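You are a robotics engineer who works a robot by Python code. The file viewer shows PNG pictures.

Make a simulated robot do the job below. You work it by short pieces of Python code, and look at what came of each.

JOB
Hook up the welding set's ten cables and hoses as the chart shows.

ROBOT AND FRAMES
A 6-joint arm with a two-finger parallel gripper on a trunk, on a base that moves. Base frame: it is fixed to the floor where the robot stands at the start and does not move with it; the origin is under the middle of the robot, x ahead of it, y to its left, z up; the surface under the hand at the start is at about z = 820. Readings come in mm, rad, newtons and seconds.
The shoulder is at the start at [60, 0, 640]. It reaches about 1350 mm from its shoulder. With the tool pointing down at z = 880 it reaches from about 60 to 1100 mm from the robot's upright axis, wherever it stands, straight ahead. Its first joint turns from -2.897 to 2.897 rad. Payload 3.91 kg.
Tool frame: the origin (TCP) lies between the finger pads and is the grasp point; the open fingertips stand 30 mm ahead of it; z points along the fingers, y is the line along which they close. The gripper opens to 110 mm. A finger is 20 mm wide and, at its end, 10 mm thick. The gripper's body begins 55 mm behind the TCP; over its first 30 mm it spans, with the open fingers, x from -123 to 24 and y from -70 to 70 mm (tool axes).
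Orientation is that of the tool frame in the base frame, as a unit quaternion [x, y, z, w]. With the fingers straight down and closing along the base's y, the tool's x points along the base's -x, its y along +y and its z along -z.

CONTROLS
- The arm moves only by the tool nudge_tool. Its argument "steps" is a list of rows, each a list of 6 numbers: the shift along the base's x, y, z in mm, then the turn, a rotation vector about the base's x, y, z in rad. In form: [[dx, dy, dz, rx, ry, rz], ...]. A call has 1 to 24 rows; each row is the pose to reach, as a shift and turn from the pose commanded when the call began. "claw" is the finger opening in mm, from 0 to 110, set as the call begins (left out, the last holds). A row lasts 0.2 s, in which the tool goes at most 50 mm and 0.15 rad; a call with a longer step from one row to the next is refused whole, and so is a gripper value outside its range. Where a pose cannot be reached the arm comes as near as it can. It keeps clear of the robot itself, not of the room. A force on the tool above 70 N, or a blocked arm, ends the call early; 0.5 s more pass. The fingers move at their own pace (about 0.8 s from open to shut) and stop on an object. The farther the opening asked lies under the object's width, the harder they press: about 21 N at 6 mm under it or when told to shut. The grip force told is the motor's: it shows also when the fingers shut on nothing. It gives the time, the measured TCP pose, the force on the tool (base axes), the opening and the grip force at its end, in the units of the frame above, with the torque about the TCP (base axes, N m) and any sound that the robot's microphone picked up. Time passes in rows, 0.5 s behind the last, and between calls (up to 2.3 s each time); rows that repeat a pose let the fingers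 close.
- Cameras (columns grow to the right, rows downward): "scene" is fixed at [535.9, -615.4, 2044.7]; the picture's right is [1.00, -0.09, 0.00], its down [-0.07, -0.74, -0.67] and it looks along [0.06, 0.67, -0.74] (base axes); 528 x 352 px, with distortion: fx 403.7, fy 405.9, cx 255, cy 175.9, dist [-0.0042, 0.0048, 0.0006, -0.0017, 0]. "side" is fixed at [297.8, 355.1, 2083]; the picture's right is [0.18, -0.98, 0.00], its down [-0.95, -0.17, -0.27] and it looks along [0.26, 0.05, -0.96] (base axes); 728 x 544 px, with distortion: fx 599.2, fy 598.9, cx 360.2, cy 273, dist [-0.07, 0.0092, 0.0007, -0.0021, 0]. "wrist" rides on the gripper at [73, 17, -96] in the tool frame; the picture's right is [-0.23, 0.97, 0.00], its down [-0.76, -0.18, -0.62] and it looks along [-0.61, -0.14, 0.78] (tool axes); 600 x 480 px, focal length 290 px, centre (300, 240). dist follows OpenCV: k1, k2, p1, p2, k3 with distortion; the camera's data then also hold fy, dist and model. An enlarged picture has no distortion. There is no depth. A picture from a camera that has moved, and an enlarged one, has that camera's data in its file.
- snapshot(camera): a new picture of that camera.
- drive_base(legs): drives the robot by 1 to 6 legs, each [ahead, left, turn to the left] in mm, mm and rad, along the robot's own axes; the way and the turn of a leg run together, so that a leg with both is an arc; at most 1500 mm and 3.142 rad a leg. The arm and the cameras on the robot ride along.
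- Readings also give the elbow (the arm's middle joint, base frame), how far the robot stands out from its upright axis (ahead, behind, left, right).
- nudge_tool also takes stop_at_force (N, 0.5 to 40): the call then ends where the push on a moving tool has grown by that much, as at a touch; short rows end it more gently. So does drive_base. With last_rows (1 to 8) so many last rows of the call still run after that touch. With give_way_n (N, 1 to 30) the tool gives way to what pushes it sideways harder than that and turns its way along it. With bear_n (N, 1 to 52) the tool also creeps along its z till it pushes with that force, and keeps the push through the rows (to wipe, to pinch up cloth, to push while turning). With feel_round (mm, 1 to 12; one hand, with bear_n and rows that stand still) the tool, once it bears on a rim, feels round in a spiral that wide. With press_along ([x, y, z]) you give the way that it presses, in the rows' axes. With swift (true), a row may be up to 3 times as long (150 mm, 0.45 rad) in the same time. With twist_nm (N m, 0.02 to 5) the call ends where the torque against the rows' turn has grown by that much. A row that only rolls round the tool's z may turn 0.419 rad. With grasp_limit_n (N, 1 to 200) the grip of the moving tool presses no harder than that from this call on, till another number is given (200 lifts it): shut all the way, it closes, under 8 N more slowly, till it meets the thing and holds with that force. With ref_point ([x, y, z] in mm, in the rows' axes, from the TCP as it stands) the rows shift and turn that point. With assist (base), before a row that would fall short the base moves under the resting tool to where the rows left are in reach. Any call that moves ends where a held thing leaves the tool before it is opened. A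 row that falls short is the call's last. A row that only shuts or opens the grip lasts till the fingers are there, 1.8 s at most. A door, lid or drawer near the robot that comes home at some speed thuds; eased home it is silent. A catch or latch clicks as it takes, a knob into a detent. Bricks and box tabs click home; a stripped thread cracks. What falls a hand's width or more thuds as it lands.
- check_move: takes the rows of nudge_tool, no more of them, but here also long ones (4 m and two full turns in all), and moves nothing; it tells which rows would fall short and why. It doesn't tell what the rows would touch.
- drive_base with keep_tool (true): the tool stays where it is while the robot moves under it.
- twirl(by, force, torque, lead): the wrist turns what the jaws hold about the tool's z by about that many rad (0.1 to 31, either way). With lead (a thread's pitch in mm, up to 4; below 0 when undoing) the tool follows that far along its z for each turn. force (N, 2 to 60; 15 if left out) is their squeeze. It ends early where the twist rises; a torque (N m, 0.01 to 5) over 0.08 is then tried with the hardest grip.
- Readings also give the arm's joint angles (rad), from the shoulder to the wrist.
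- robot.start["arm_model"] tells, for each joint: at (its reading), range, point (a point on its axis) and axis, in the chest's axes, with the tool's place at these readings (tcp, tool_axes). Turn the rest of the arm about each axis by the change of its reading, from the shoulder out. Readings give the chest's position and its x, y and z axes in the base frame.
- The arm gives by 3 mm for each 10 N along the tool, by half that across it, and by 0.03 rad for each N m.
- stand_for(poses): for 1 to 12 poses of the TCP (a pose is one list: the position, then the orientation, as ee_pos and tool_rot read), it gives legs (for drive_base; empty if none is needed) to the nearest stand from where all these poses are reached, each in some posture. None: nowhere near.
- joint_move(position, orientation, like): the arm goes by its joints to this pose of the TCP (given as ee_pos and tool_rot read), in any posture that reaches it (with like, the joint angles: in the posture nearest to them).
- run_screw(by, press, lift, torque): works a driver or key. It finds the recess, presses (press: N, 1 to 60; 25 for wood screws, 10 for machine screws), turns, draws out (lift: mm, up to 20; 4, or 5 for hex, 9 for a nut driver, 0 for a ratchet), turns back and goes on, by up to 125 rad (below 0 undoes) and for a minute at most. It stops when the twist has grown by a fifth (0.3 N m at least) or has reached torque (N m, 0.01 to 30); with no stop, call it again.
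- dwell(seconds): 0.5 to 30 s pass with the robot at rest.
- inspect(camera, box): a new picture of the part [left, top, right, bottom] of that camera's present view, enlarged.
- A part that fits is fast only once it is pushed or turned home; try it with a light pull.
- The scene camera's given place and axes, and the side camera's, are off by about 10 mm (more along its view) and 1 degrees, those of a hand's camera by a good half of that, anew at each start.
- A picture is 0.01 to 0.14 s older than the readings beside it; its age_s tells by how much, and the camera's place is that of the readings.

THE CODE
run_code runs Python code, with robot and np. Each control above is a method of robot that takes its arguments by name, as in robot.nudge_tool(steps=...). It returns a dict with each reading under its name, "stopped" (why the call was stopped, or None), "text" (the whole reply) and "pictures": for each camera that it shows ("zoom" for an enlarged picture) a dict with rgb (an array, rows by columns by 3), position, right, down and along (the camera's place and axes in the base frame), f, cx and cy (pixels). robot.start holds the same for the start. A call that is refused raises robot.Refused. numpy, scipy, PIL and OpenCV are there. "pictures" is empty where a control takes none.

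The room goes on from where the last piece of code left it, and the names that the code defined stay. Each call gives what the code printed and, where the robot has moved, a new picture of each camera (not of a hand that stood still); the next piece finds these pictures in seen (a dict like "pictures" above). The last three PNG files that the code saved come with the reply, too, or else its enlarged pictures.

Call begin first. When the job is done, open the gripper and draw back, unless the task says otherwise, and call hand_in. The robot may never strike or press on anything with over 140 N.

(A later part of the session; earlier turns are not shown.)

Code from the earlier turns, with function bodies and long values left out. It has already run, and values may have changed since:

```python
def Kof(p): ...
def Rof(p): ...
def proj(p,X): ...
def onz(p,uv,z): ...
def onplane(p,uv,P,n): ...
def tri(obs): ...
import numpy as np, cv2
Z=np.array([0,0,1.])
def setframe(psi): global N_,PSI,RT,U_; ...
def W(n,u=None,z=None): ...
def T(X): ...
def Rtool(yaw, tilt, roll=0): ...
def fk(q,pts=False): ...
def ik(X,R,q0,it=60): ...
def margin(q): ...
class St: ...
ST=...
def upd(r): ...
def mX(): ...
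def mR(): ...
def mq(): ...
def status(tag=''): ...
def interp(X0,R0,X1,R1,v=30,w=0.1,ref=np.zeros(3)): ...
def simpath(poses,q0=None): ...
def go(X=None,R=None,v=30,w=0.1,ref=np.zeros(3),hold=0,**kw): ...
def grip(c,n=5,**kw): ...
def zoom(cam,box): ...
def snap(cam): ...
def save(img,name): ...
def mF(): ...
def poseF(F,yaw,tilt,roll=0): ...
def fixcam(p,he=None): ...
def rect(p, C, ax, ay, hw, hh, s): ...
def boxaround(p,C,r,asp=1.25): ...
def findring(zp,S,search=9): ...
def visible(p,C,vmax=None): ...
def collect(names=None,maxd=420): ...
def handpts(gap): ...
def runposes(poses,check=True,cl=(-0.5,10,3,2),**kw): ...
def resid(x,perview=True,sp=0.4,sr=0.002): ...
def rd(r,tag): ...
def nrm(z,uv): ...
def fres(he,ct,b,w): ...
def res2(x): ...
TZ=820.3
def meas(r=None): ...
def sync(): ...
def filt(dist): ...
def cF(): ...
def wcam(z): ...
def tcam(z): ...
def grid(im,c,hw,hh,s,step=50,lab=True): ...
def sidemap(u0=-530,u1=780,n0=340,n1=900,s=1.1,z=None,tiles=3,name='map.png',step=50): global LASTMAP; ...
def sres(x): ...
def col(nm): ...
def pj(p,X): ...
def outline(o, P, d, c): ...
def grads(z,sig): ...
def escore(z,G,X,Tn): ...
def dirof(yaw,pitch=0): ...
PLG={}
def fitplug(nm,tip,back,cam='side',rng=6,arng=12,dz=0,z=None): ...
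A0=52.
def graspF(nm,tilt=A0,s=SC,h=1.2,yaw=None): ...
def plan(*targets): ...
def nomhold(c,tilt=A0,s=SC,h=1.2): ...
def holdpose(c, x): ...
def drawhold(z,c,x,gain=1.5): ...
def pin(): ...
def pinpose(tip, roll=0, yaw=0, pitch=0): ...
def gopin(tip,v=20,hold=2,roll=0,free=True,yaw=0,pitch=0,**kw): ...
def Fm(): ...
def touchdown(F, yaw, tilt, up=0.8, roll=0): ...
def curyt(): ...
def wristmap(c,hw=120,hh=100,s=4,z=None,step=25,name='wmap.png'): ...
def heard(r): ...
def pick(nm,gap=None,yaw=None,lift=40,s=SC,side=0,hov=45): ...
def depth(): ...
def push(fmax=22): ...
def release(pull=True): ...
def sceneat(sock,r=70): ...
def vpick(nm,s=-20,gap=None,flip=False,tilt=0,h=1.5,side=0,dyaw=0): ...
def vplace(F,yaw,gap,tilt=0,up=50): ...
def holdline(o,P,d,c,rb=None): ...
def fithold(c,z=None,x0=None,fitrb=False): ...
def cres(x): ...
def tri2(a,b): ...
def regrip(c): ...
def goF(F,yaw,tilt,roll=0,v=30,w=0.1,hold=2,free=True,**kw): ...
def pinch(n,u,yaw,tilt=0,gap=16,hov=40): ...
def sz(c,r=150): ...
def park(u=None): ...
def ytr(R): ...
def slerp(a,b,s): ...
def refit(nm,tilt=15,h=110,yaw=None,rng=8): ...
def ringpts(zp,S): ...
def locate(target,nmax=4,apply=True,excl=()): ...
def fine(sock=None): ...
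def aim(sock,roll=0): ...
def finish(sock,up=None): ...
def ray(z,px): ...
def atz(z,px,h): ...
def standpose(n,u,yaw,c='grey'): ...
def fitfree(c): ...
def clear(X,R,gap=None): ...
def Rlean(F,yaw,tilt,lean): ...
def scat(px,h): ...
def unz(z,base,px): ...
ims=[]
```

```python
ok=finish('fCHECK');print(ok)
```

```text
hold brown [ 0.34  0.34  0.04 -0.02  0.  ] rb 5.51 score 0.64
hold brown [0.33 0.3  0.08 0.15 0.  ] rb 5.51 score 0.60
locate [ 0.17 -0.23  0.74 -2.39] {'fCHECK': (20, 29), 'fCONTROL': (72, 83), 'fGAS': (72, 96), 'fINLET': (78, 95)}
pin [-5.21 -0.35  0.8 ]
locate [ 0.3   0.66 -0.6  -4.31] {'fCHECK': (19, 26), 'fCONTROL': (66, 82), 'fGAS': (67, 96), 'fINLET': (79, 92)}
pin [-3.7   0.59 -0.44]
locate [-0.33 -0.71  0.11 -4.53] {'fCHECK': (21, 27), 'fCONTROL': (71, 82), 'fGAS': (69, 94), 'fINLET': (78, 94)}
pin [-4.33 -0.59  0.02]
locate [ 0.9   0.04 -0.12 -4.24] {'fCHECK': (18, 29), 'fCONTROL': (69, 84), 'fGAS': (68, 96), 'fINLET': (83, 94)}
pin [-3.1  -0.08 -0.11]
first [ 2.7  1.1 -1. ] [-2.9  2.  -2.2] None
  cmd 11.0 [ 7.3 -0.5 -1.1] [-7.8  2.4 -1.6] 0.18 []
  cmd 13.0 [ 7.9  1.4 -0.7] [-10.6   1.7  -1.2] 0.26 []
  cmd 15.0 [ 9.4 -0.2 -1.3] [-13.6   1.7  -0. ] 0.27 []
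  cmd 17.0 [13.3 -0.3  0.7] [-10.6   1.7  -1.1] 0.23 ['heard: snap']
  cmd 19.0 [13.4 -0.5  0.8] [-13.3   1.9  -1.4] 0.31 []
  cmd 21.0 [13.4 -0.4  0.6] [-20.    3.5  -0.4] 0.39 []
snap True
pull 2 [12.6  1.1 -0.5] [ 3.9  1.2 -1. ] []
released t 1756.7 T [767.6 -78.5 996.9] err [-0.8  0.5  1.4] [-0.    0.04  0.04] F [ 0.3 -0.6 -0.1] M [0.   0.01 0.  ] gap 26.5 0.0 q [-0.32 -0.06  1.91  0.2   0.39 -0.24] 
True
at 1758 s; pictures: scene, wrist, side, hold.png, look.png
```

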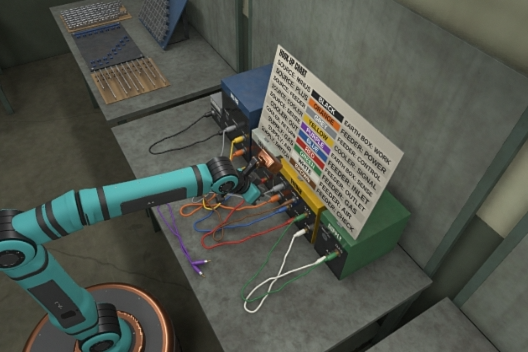

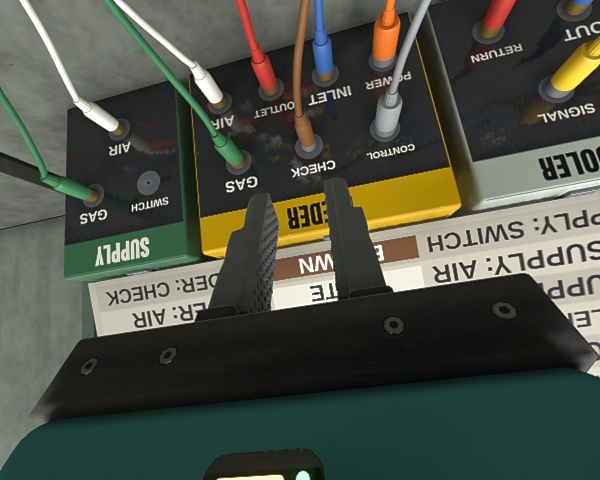

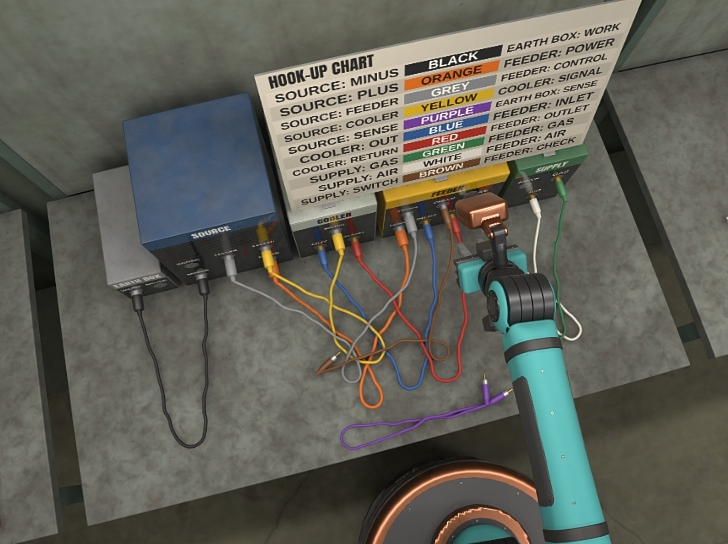

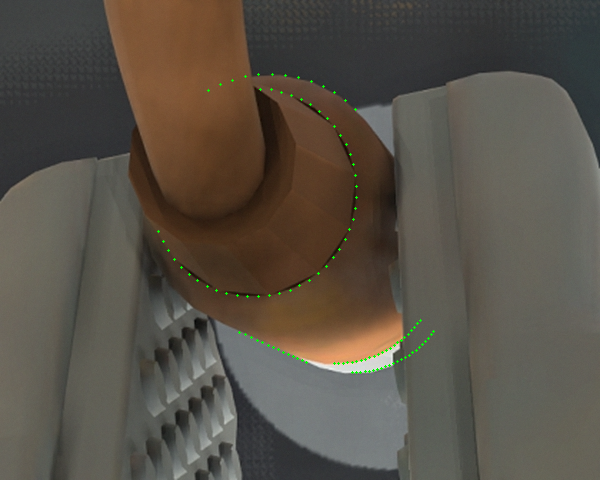

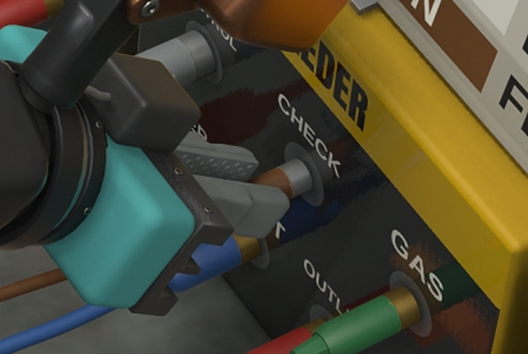

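```python
m=sidemap(-120,330,400,760,s=3,tiles=2,step=25)
save(sz([570,130,850],160),'look.png')
goF([600,100,1050],-20,25,v=35,hold=0)
goF([590,235,950],-50,15,v=30,hold=3)
wristmap((590,215),75,65,6)
```

```text
at 1762 s; pictures: scene, wrist, side, map.png, look.png, wmap.png
```

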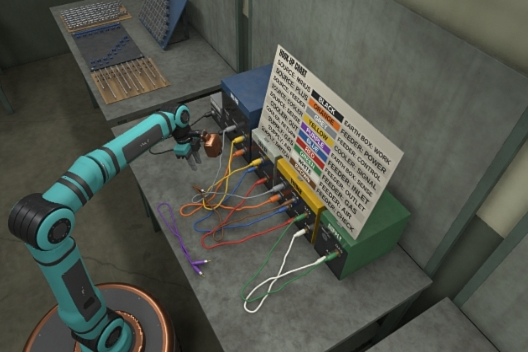

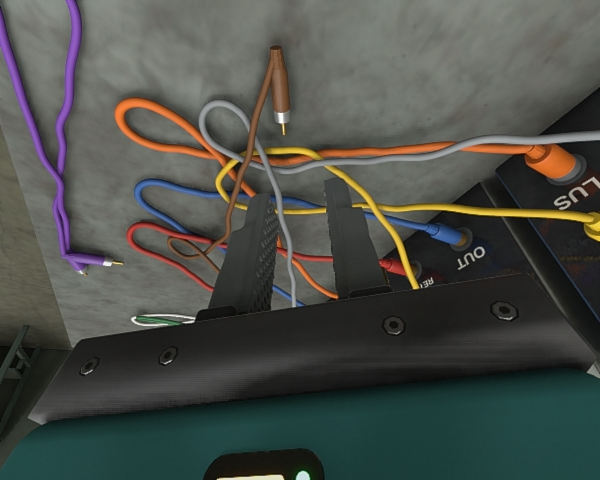

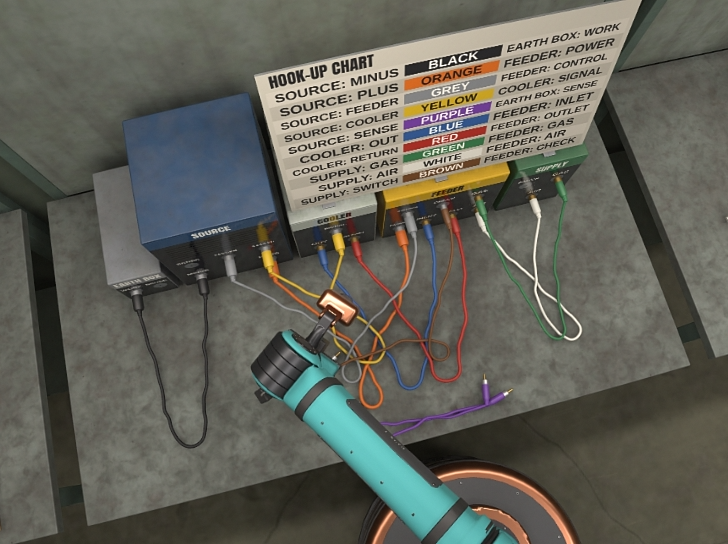

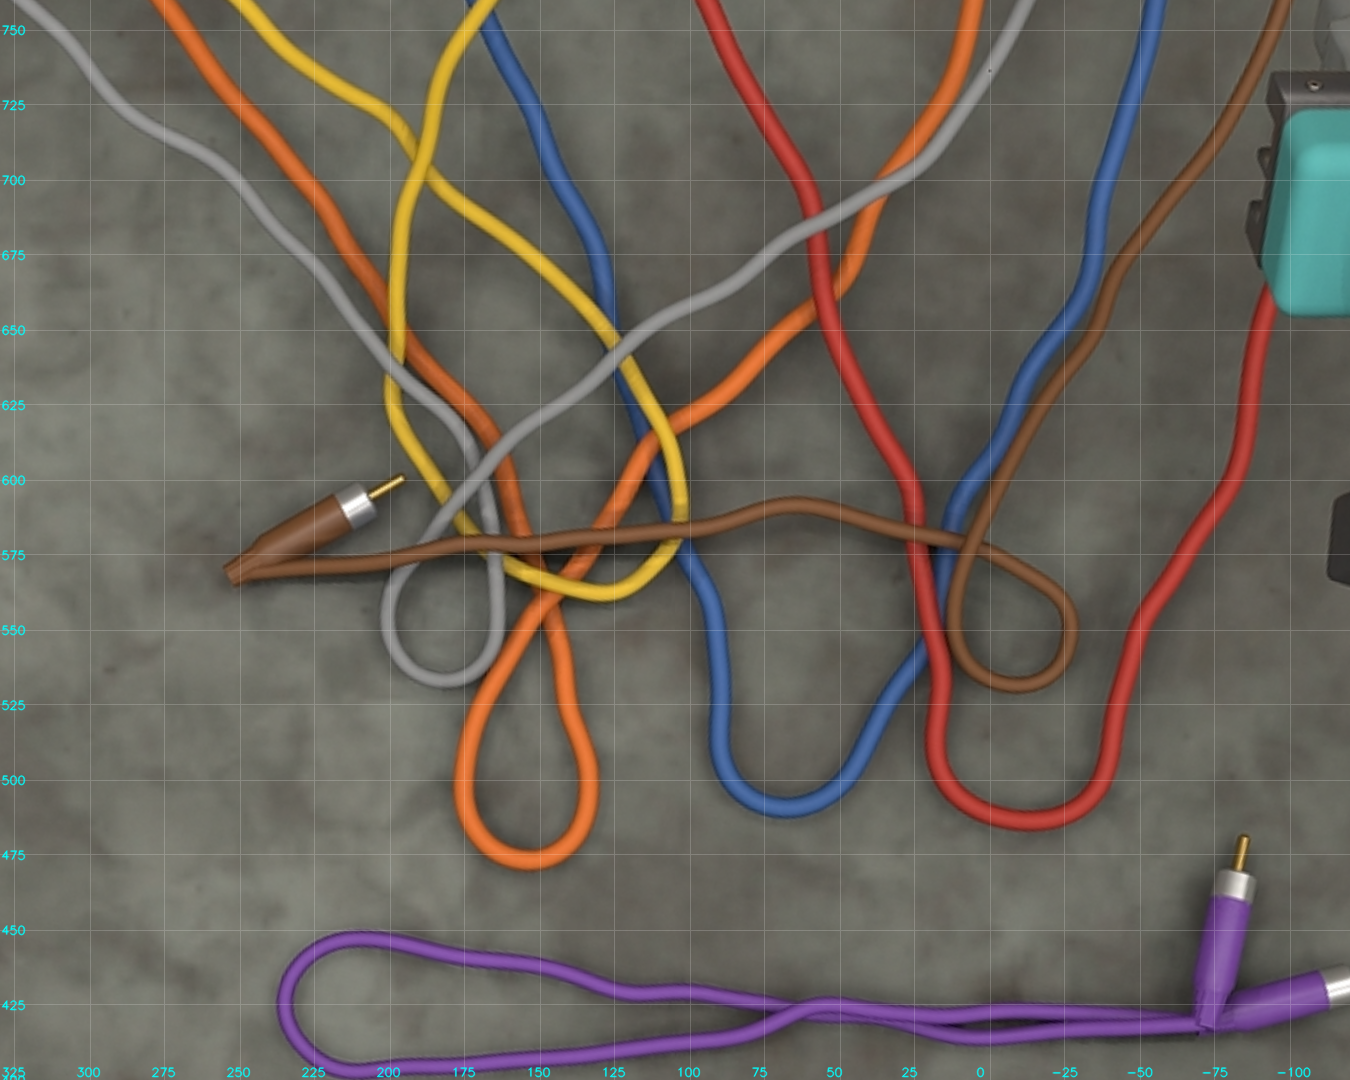

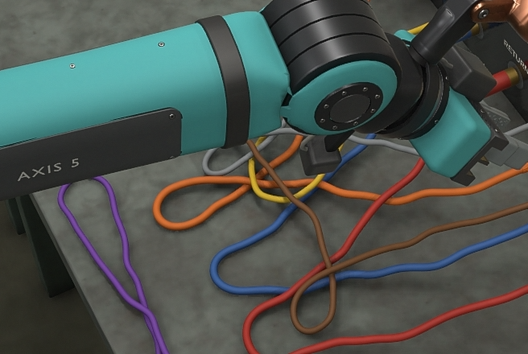

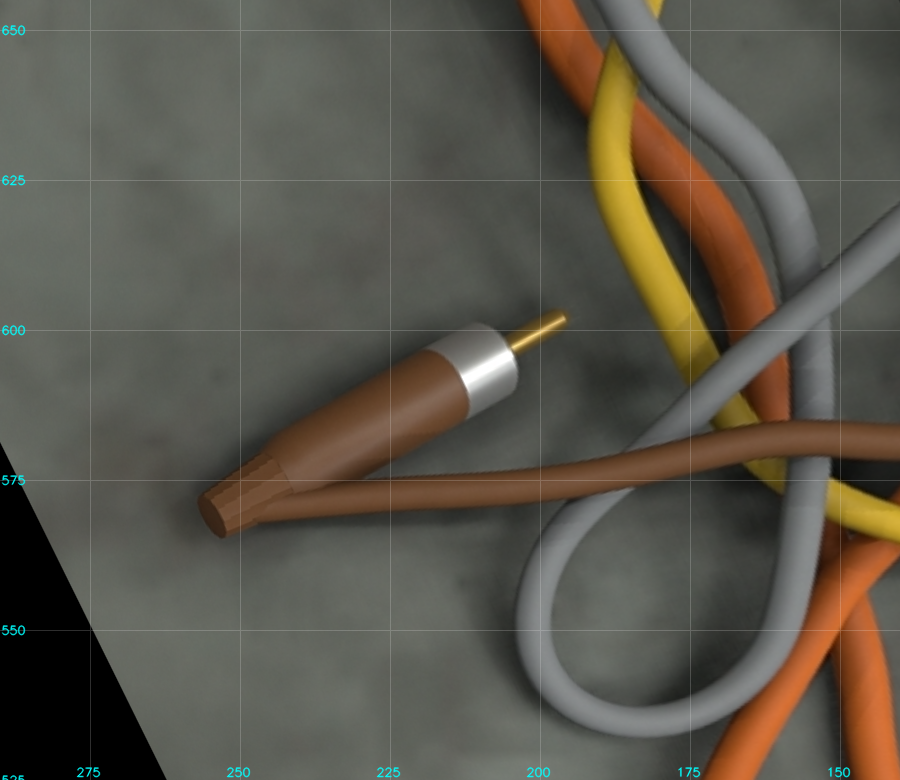

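```python
save(fitplug('brown1',(602.5,195.5),(569,253),cam='wrist',rng=4,arng=8),'fit.png')
y=vpick('brown1',s=1,gap=19.5,side=1,h=2)
if y is not False:
    save(zoom('wrist',[200,110,400,270])['rgb'],'a.png')
    goF(cF()+[0,0,4],y,0,v=3,hold=0,cl=(-5,6,3,2))
    goF([612,240,TZ+8],-35,0,v=6,w=.06,hold=0,cl=(-5,6,3,2))
    goF([618,295,TZ+8],10,0,v=8,w=.06,hold=2,cl=(-5,6,3,2))
    save(sz([570,200,850],160),'look.png')
```

```text
brown1 [595.6 207.8 827.3] -60.1 0.52
gripped t 1767.2 T [594.3 209.1 852.3] err [-2.6  1.7  0. ] [-0.   -0.   -0.13] F [ 0.6 -0.5 -0.2] M [-0.01  0.02  0.01] gap 13.2 20.9 q [-0.83  0.03  1.94  0.    1.17  1.46]
at 1774 s; pictures: scene, wrist, side, fit.png, a.png, look.png
```

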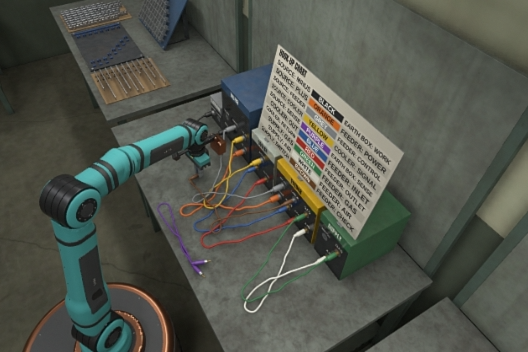

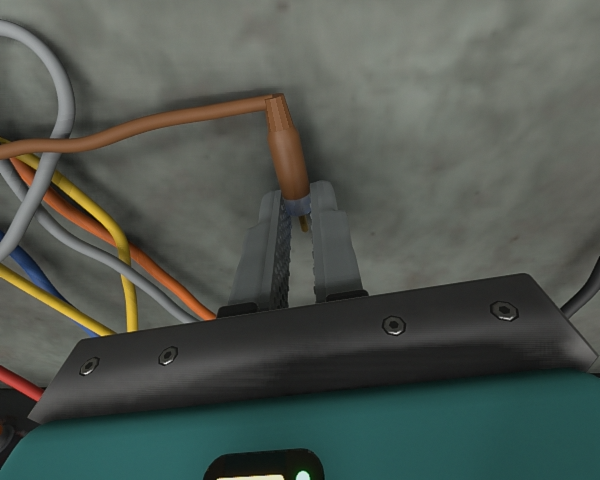

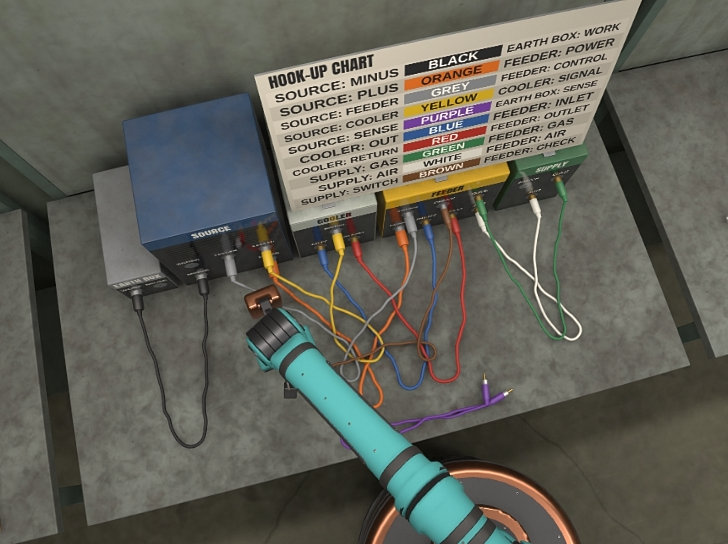

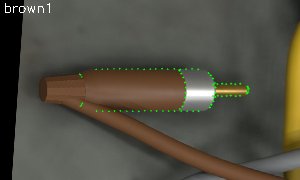

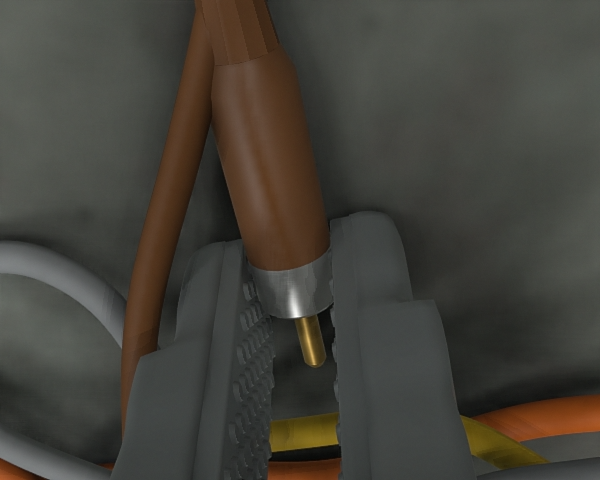

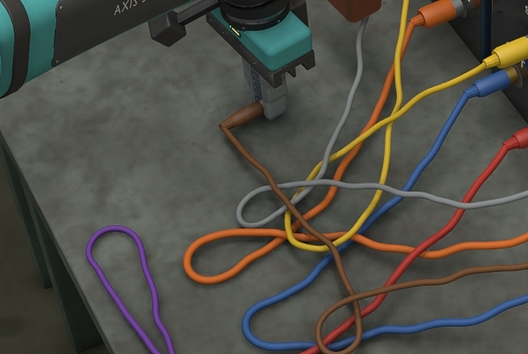

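```python
goF([614,305,TZ+6],22,0,v=4,w=.05,hold=1,cl=(-5,6,3,2))
go(ST.X-Z*4,v=2,hold=1,stop_at_force=3,cl=(-5,6,3,2))
grip(20,3,cl=(-5,6,3,2));goF(cF()+[0,0,60],22,0,v=10,hold=0,cl=(-5,6,3,2))
goF([590,290,930],15,15,v=20,hold=3)
wristmap((585,275),75,65,5)
```

```text
at 1780 s; pictures: scene, wrist, side, wmap.png
```

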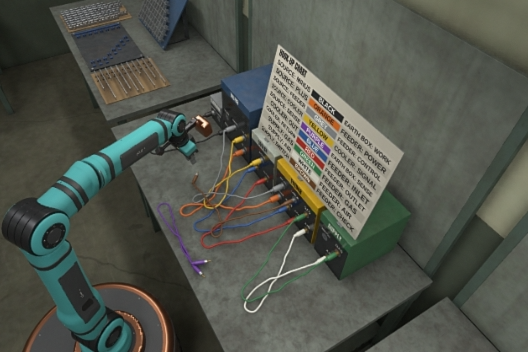

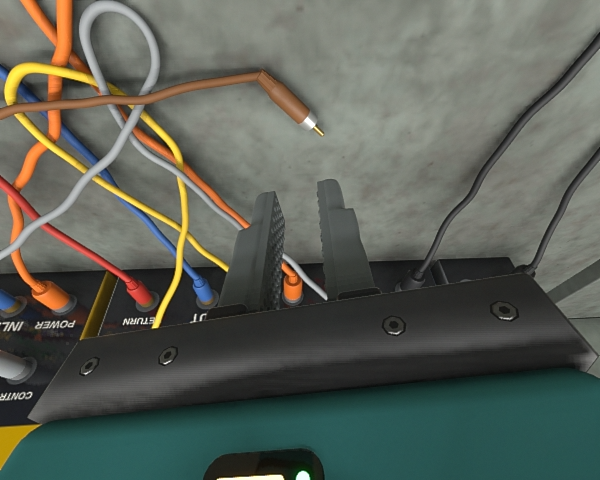

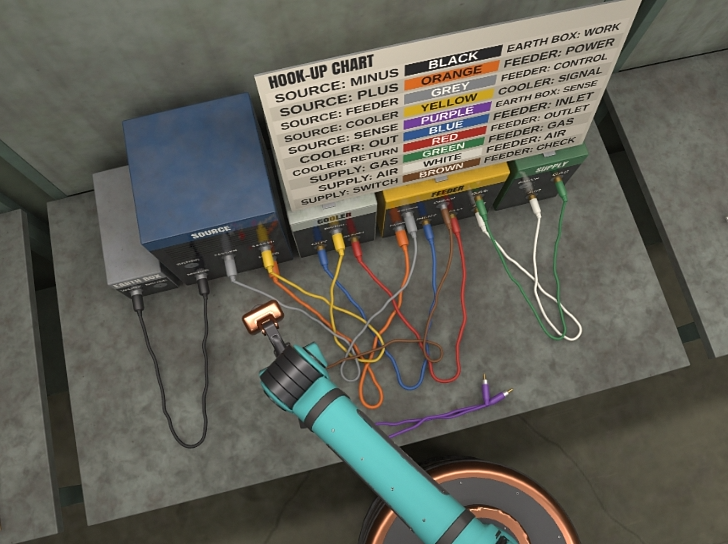

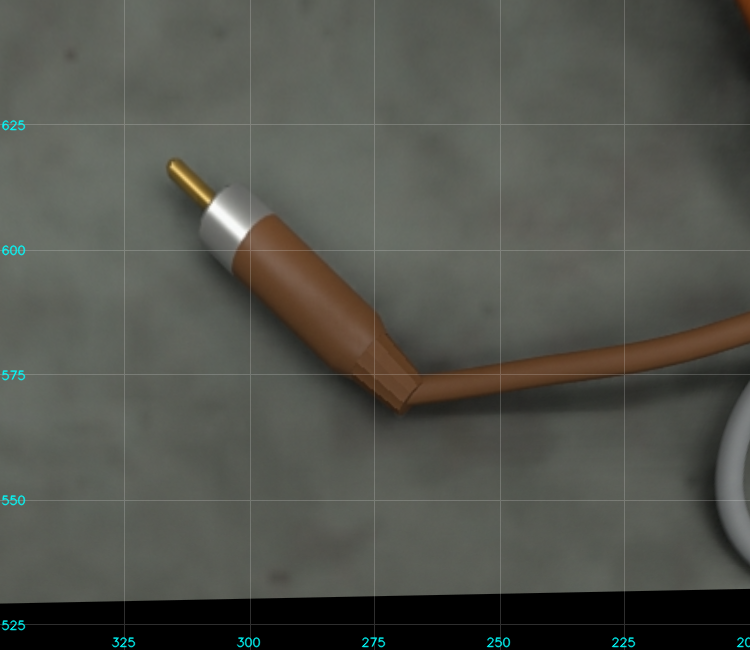

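```python
a=fitplug('brown1',(617,316),(571,268),cam='wrist',rng=4,arng=8)
b=refit('brown1',tilt=20);save(np.hstack([a,b]),'fit.png')
g=PLG['brown1'];goF(graspF('brown1')+[0,0,85],g['yaw'],A0,v=15,w=.06,hold=0)
c=pick('brown1',gap=26,lift=25)
if c is not None: save(fithold('brown',x0=ST.hold),'hold.png')
plan(([580,250,990],30,A0),([560,100,1080],10,A0),([560,-60,1100],0,A0),([620,-200,1060],0,A0),([700,-259,1000],0,A0),([752,-259,960],0,A0))
```

```text
brown1 [608.  305.8 827.3] 45.9 0.54
brown1 [608.4 305.3 827.3] 45.6 0.48
touch True corner height -0.8 [1.4 0.7 1.5]
gripped t 1790.4 T [576.2 271.4 847.6] err [ 0.5 -0.8  0.6] [-0.19  0.17  0.1 ] F [ 0.7 -0.6 -0.4] M [ 0.01 -0.01  0.03] gap 12.8 21.1 q [-0.84 -0.14  2.29  1.17  0.32 -1.39] 
hold brown [ 0.45  0.06  0.12 -0.01  0.  ] rb 5.45 score 0.58
hold brown [0.4  0.09 0.14 0.18 0.  ] rb 5.48 score 0.67
[580 250 990] [30. 52.] margin 0.33 dq 0.21 [-0.89 -0.31  2.11  0.12  0.43 -0.14] minJ6 0.33 [ 48.  69. 218. 197.]
[ 560  100 1080] [10. 52.] margin 0.46 dq 0.07 [-0.7  -0.44  2.04 -0.14  0.64  0.18] minJ6 0.46 [175. 196. 234. 247.]
[ 560  -60 1100] [ 0. 52.] margin 0.52 dq 0.07 [-0.31 -0.46  2.02  0.14  0.69 -0.17] minJ6 0.65 [255. 276. 255. 274.]
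[ 620 -200 1060] [ 0. 52.] margin 0.55 dq 0.11 [ 0.01 -0.3   1.98  0.56  0.68 -0.73] minJ6 0.67 [232. 253. 198. 220.]
[ 700 -259 1000] [ 0. 52.] margin 0.59 dq 0.05 [ 0.05 -0.12  1.94  0.7   0.59 -0.91] minJ6 0.59 [172. 193. 118. 140.]
[ 752 -259  960] [ 0. 52.] margin 0.63 dq 0.03 [ 0.01 -0.03  1.92  0.74  0.51 -0.95] minJ6 0.51 [132. 153.  66.  58.]
at 1792 s; pictures: scene, wrist, side, fit.png, hold.png
```

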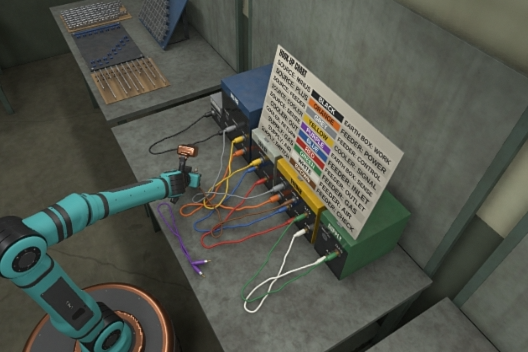

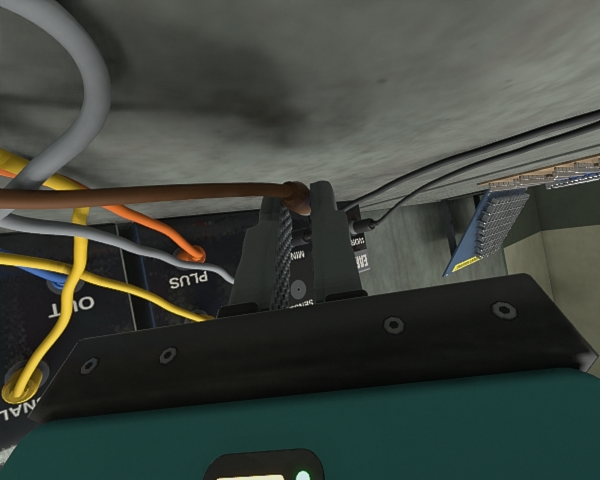

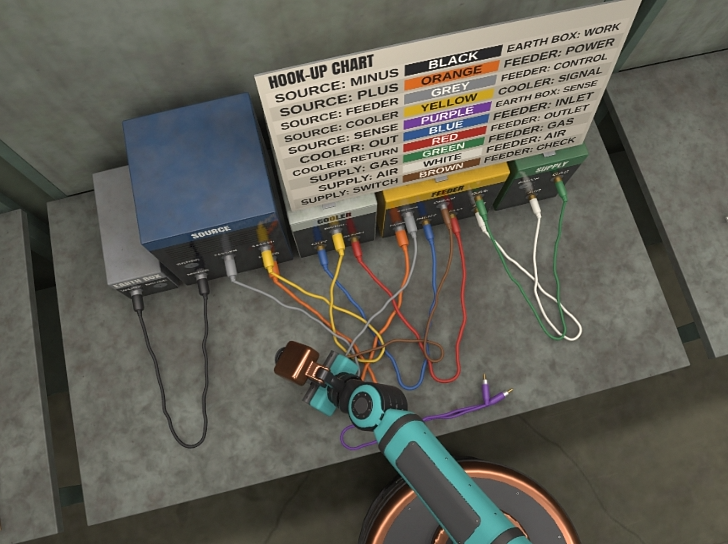

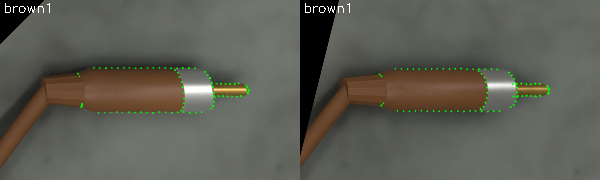

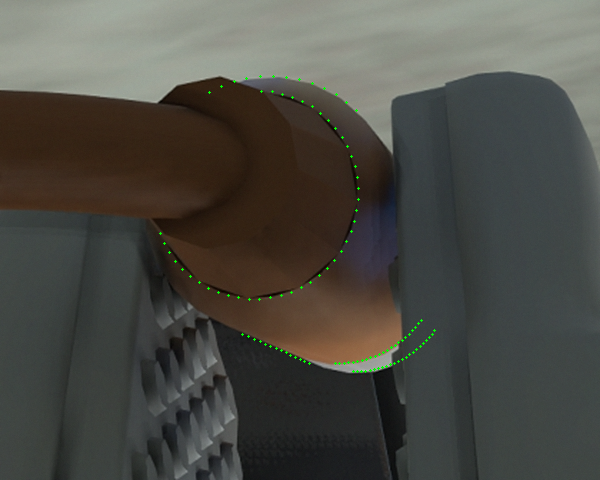

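```python
ims=[]
for F,y in (([600,250,960],38),([630,130,1070],15),([660,-20,1090],0),([680,-160,1050],0),([710,-250,1000],0),([750,-259,962],0)):
    r=goF(F,y,A0,v=14,w=.05,hold=2);print(F,Fm().round(1));ims.append(sz([620,-80,880],240))
    if r['stopped'] or np.linalg.norm(Fm())>3: break
save(np.vstack([np.hstack(ims[1:3]),np.hstack(ims[-2:])]),'look.png')
```

```text
[600, 250, 960] [-0.  -0.1  0.1]
[630, 130, 1070] [ 0.2 -0.1 -0.2]
[660, -20, 1090] [ 0.  -0.2  0. ]
[680, -160, 1050] [ 0.2 -0.4 -0.2]
[710, -250, 1000] [ 0.1  0.  -0.3]
[750, -259, 962] [ 0.2  0.2 -0.5]
at 1807 s; pictures: scene, wrist, side, look.png
```

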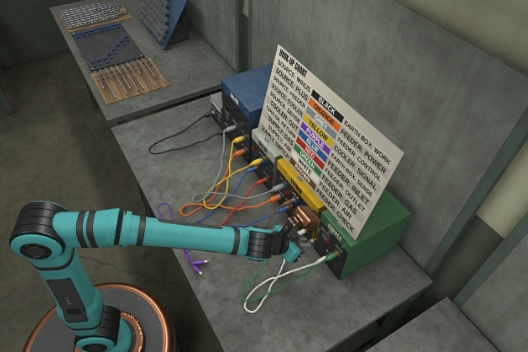

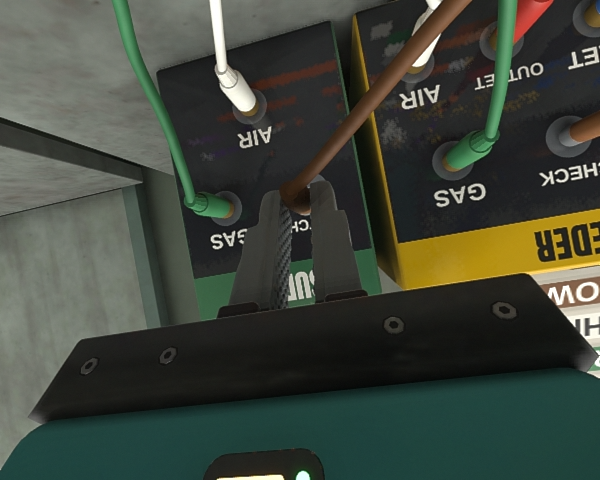

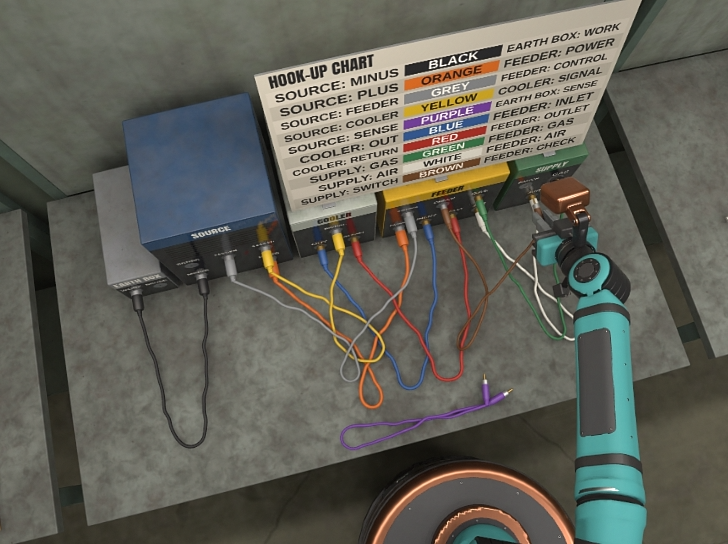

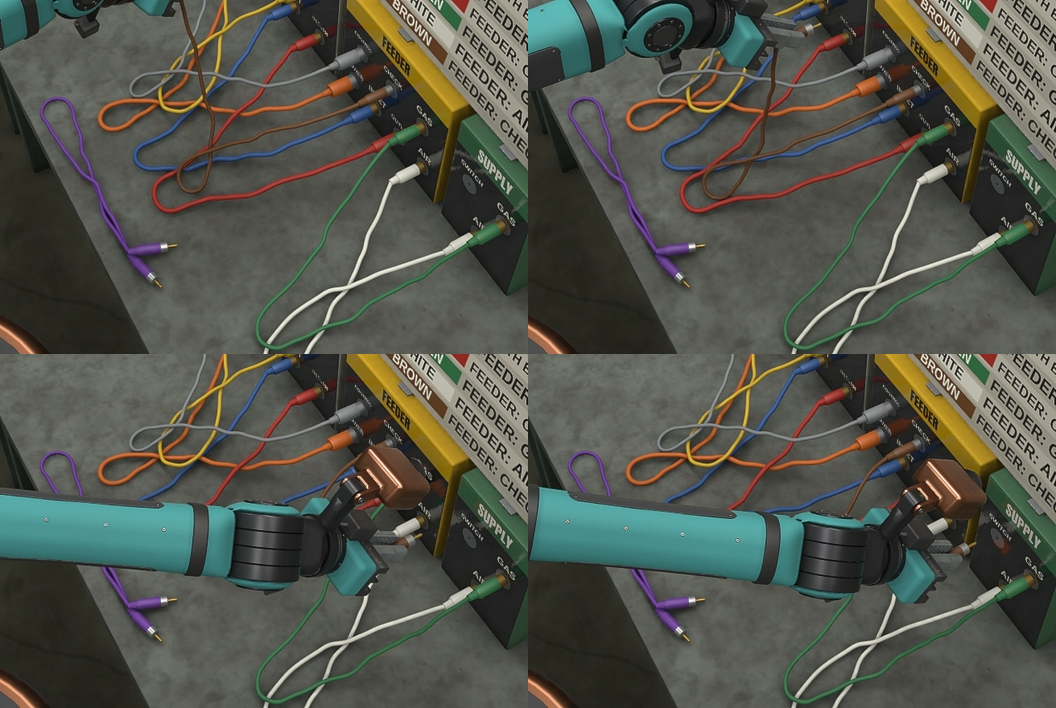

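```python
ok=finish('uSWITCH');print(ok)
```

```text
hold brown [0.36 0.16 0.14 0.19 0.  ] rb 5.51 score 0.48
hold brown [0.35 0.2  0.15 0.1  0.  ] rb 5.53 score 0.46
locate [-0.05  0.13  0.63  0.15] {'uSWITCH': (18, 23), 'uGAS': (67, 97), 'uAIR': (58, 81), 'fGAS': (88, 95)}
pin [-5.04 -0.    0.55]
locate [-0.09 -0.25  0.01 -0.07] {'uSWITCH': (19, 24), 'uGAS': (84, 95), 'uAIR': (57, 80), 'fGAS': (85, 94)}
pin [-4.09 -0.25  0.13]
first [ 2.9  0.6 -1.8] [-5.1  1.6  0.9] None
  cmd 11.0 [ 7.  -0.1  0.1] [-10.1   3.2   0.4] 0.15 []
  cmd 13.0 [10.5 -0.5 -0.9] [-10.6   3.   -0.2] 0.22 []
  cmd 15.0 [12.4  1.1 -0.2] [-10.4   2.5  -0.9] 0.25 ['heard: snap']
  cmd 17.0 [12.  -0.4 -1. ] [-12.8   2.   -1.6] 0.28 []
  cmd 19.0 [12.  -0.3 -1. ] [-20.1   3.5  -1.7] 0.46 []
snap True
pull 2 [12.7  0.   0.1] [3.5 0.5 1.4] []
released t 1822.9 T [ 768.4 -258.4  994.9] err [ 2.2  0.9 -0.8] [ 0.23 -0.02 -0.02] F [-0.1 -0.5 -0.5] M [ 0.03 -0.    0.02] gap 26.5 0.1 q [-0.02  0.02  1.83  0.67  0.52 -0.86] 
True
at 1825 s; pictures: scene, wrist, side, hold.png, look.png
```

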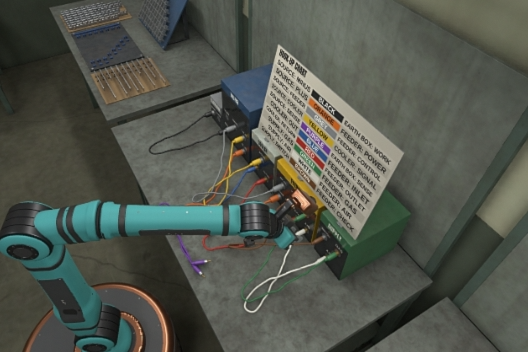

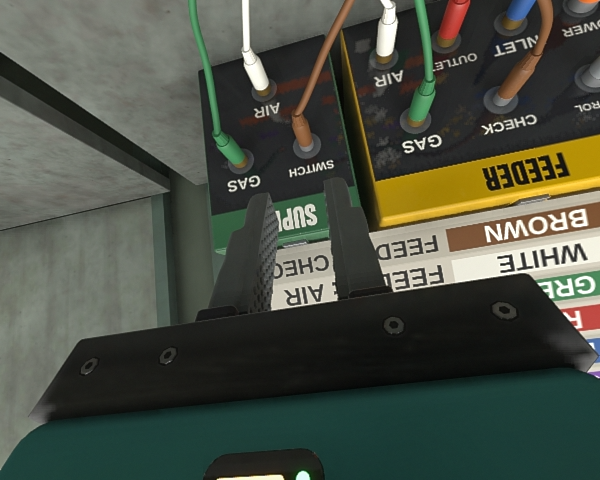

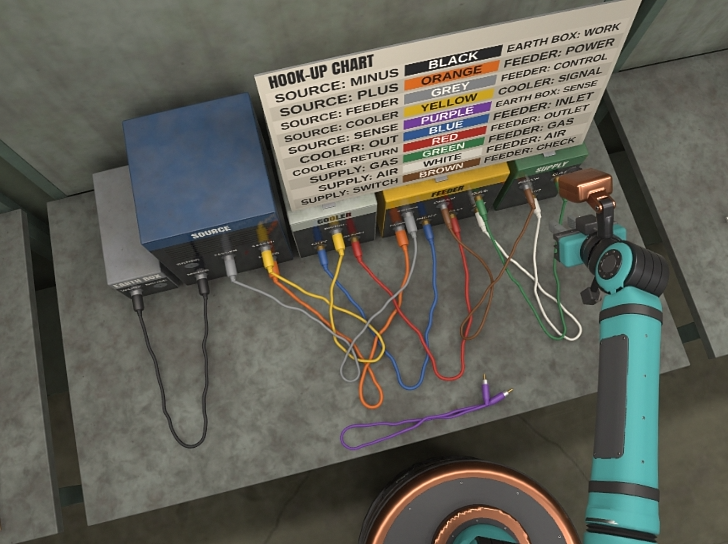

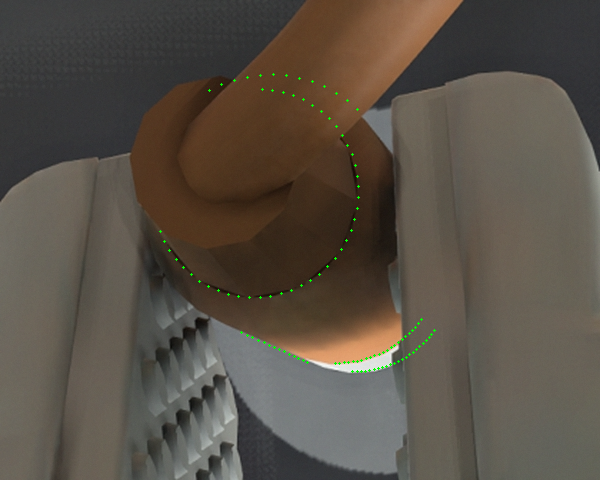

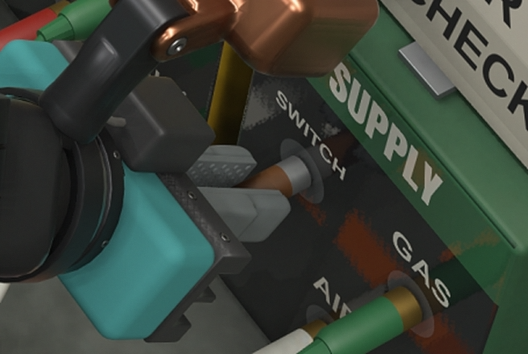

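```python
goF([520,-160,1040],-20,20,v=35,hold=0)
save(zoom('side',[420,180,600,350])['rgb'],'a.png')
goF([440,-95,930],-40,10,v=30,hold=3)
wristmap((440,-70),90,65,6)
```

```text
at 1829 s; pictures: scene, wrist, side, a.png, wmap.png
```

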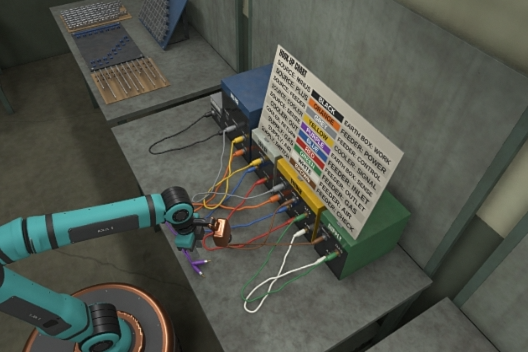

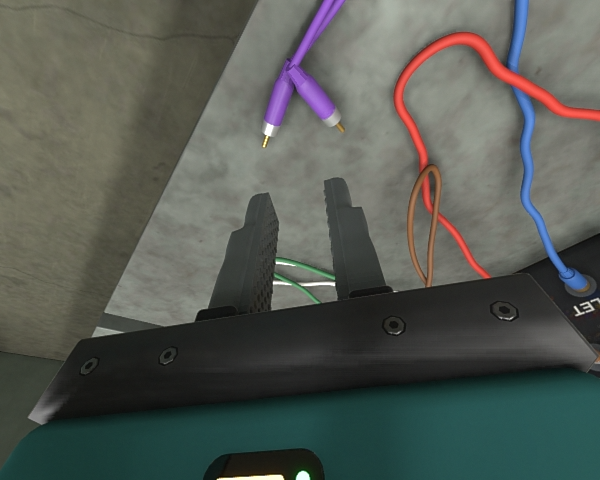

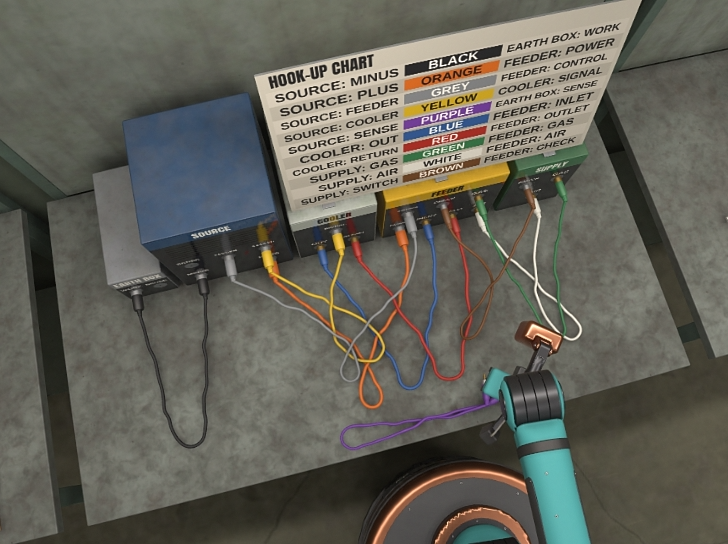

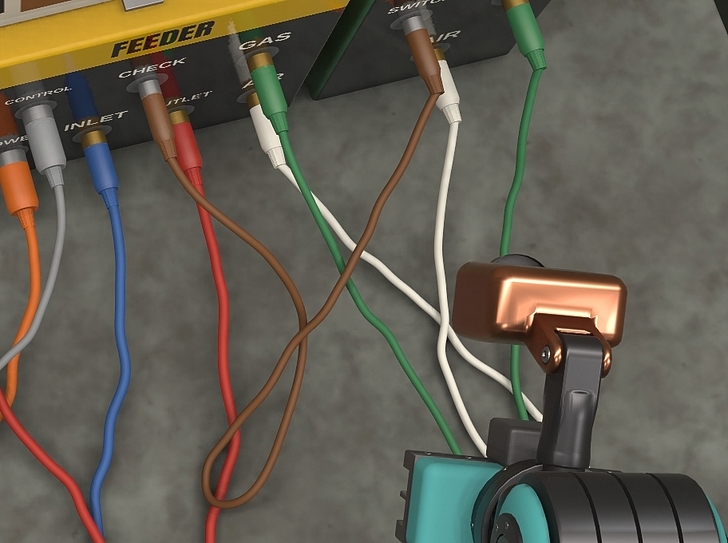

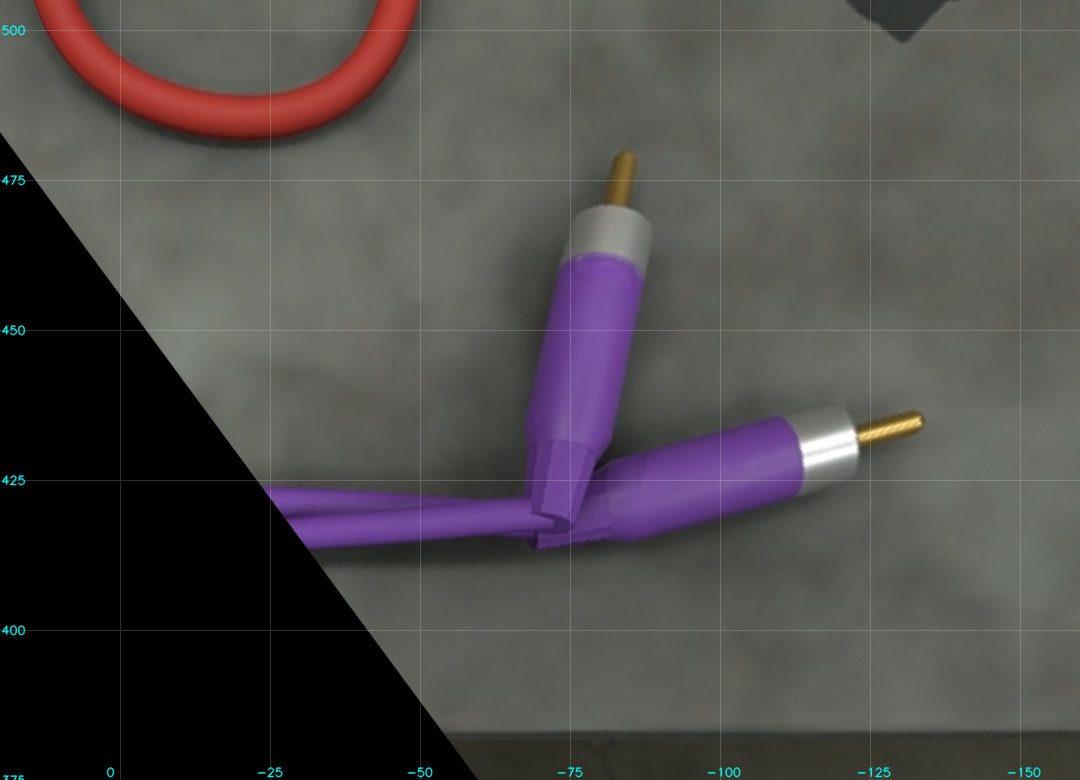

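```python
PLG['purple1']=dict(P=np.array([468.5,-81.5,TZ+7]),yaw=-11.5)
y=vpick('purple1',s=-14,gap=24,h=2)
if y is not False:
    goF(cF()+[0,0,14],y,8,v=5,hold=0)
    goF([505,-88,TZ+16],-20,8,v=6,hold=2)
    save(sz([440,-30,830],130),'a.png')
    vplace([505,-88],-20,22,tilt=8,up=60)
    goF([440,-95,930],-60,15,v=25,hold=3)
    wristmap((450,-70),90,65,5)
```

```text
gripped t 1834.6 T [455.3 -79.2 850.8] err [ 0.5 -0.5 -1.5] [ 0.07 -0.14 -0.09] F [0.7 0.7 0.1] M [-0.03 -0.03  0.01] gap 13.0 21.4 q [-0.29 -0.28  2.24  0.    1.18  0.07]
at 1844 s; pictures: scene, wrist, side, a.png, wmap.png
```

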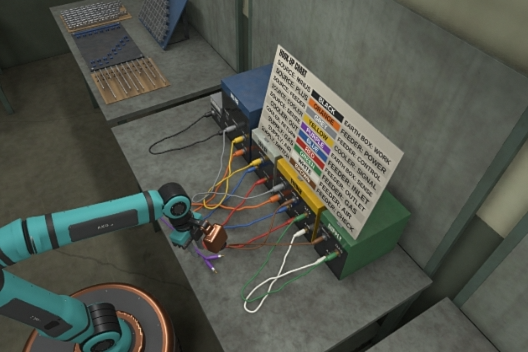

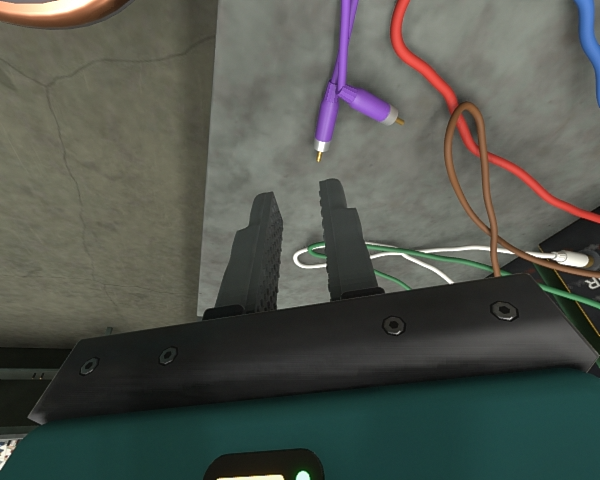

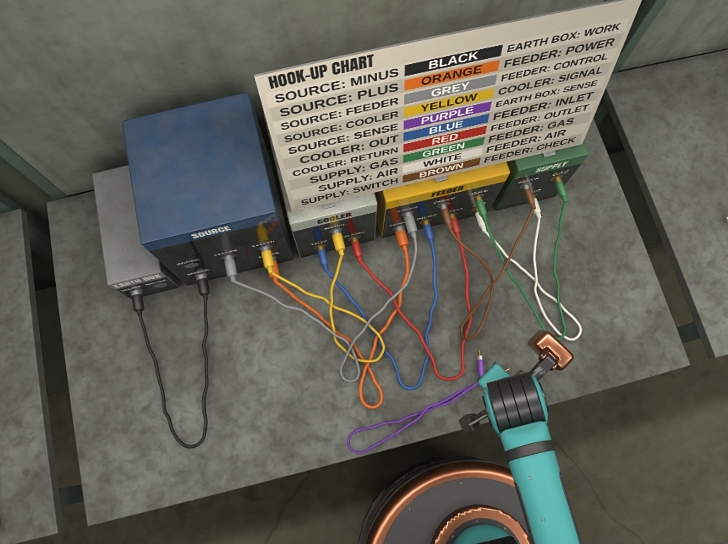

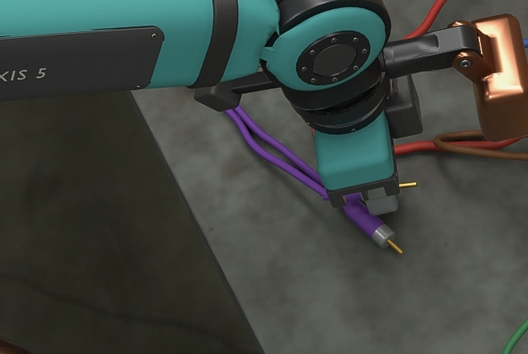

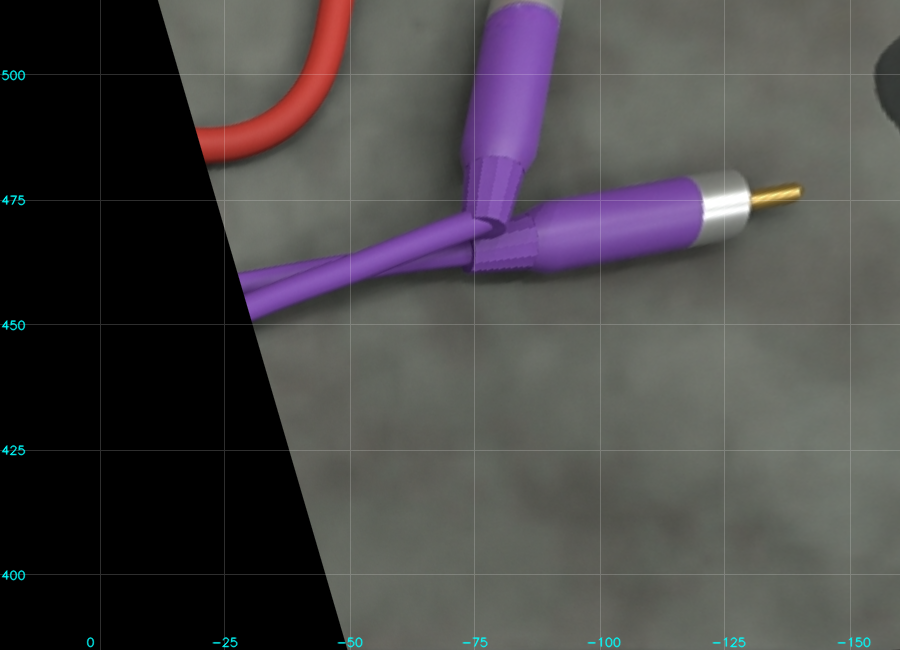

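```python
goF([500,-90,930],-15,10,v=25,hold=3)
save(fitplug('purple1',(535,-88),(470,-78),cam='wrist',rng=8,arng=12,dz=2),'fit.png')
y=vpick('purple1',s=-14,gap=24,h=2)
if y is not False:
    goF(cF()+[0,0,16],y,8,v=5,hold=0)
    goF([552,-98,TZ+22],-45,8,v=6,hold=2)
    vplace([552,-98],-45,22,tilt=8,up=70)
    goF([490,-105,940],-70,15,v=25,hold=3)
    wristmap((500,-80),90,75,5)
```

```text
purple1 [518.2 -86.8 829.3] -13.2 0.48
gripped t 1851.6 T [504.8 -83.5 850.7] err [ 0.3  0.2 -1.6] [-0.11  0.04  0.14] F [ 0.6  0.4 -1.1] M [0.03 0.03 0.  ] gap 12.9 21.2 q [-0.3  -0.2   2.17 -0.    1.16  0.1 ]
at 1862 s; pictures: scene, wrist, side, fit.png, wmap.png
```

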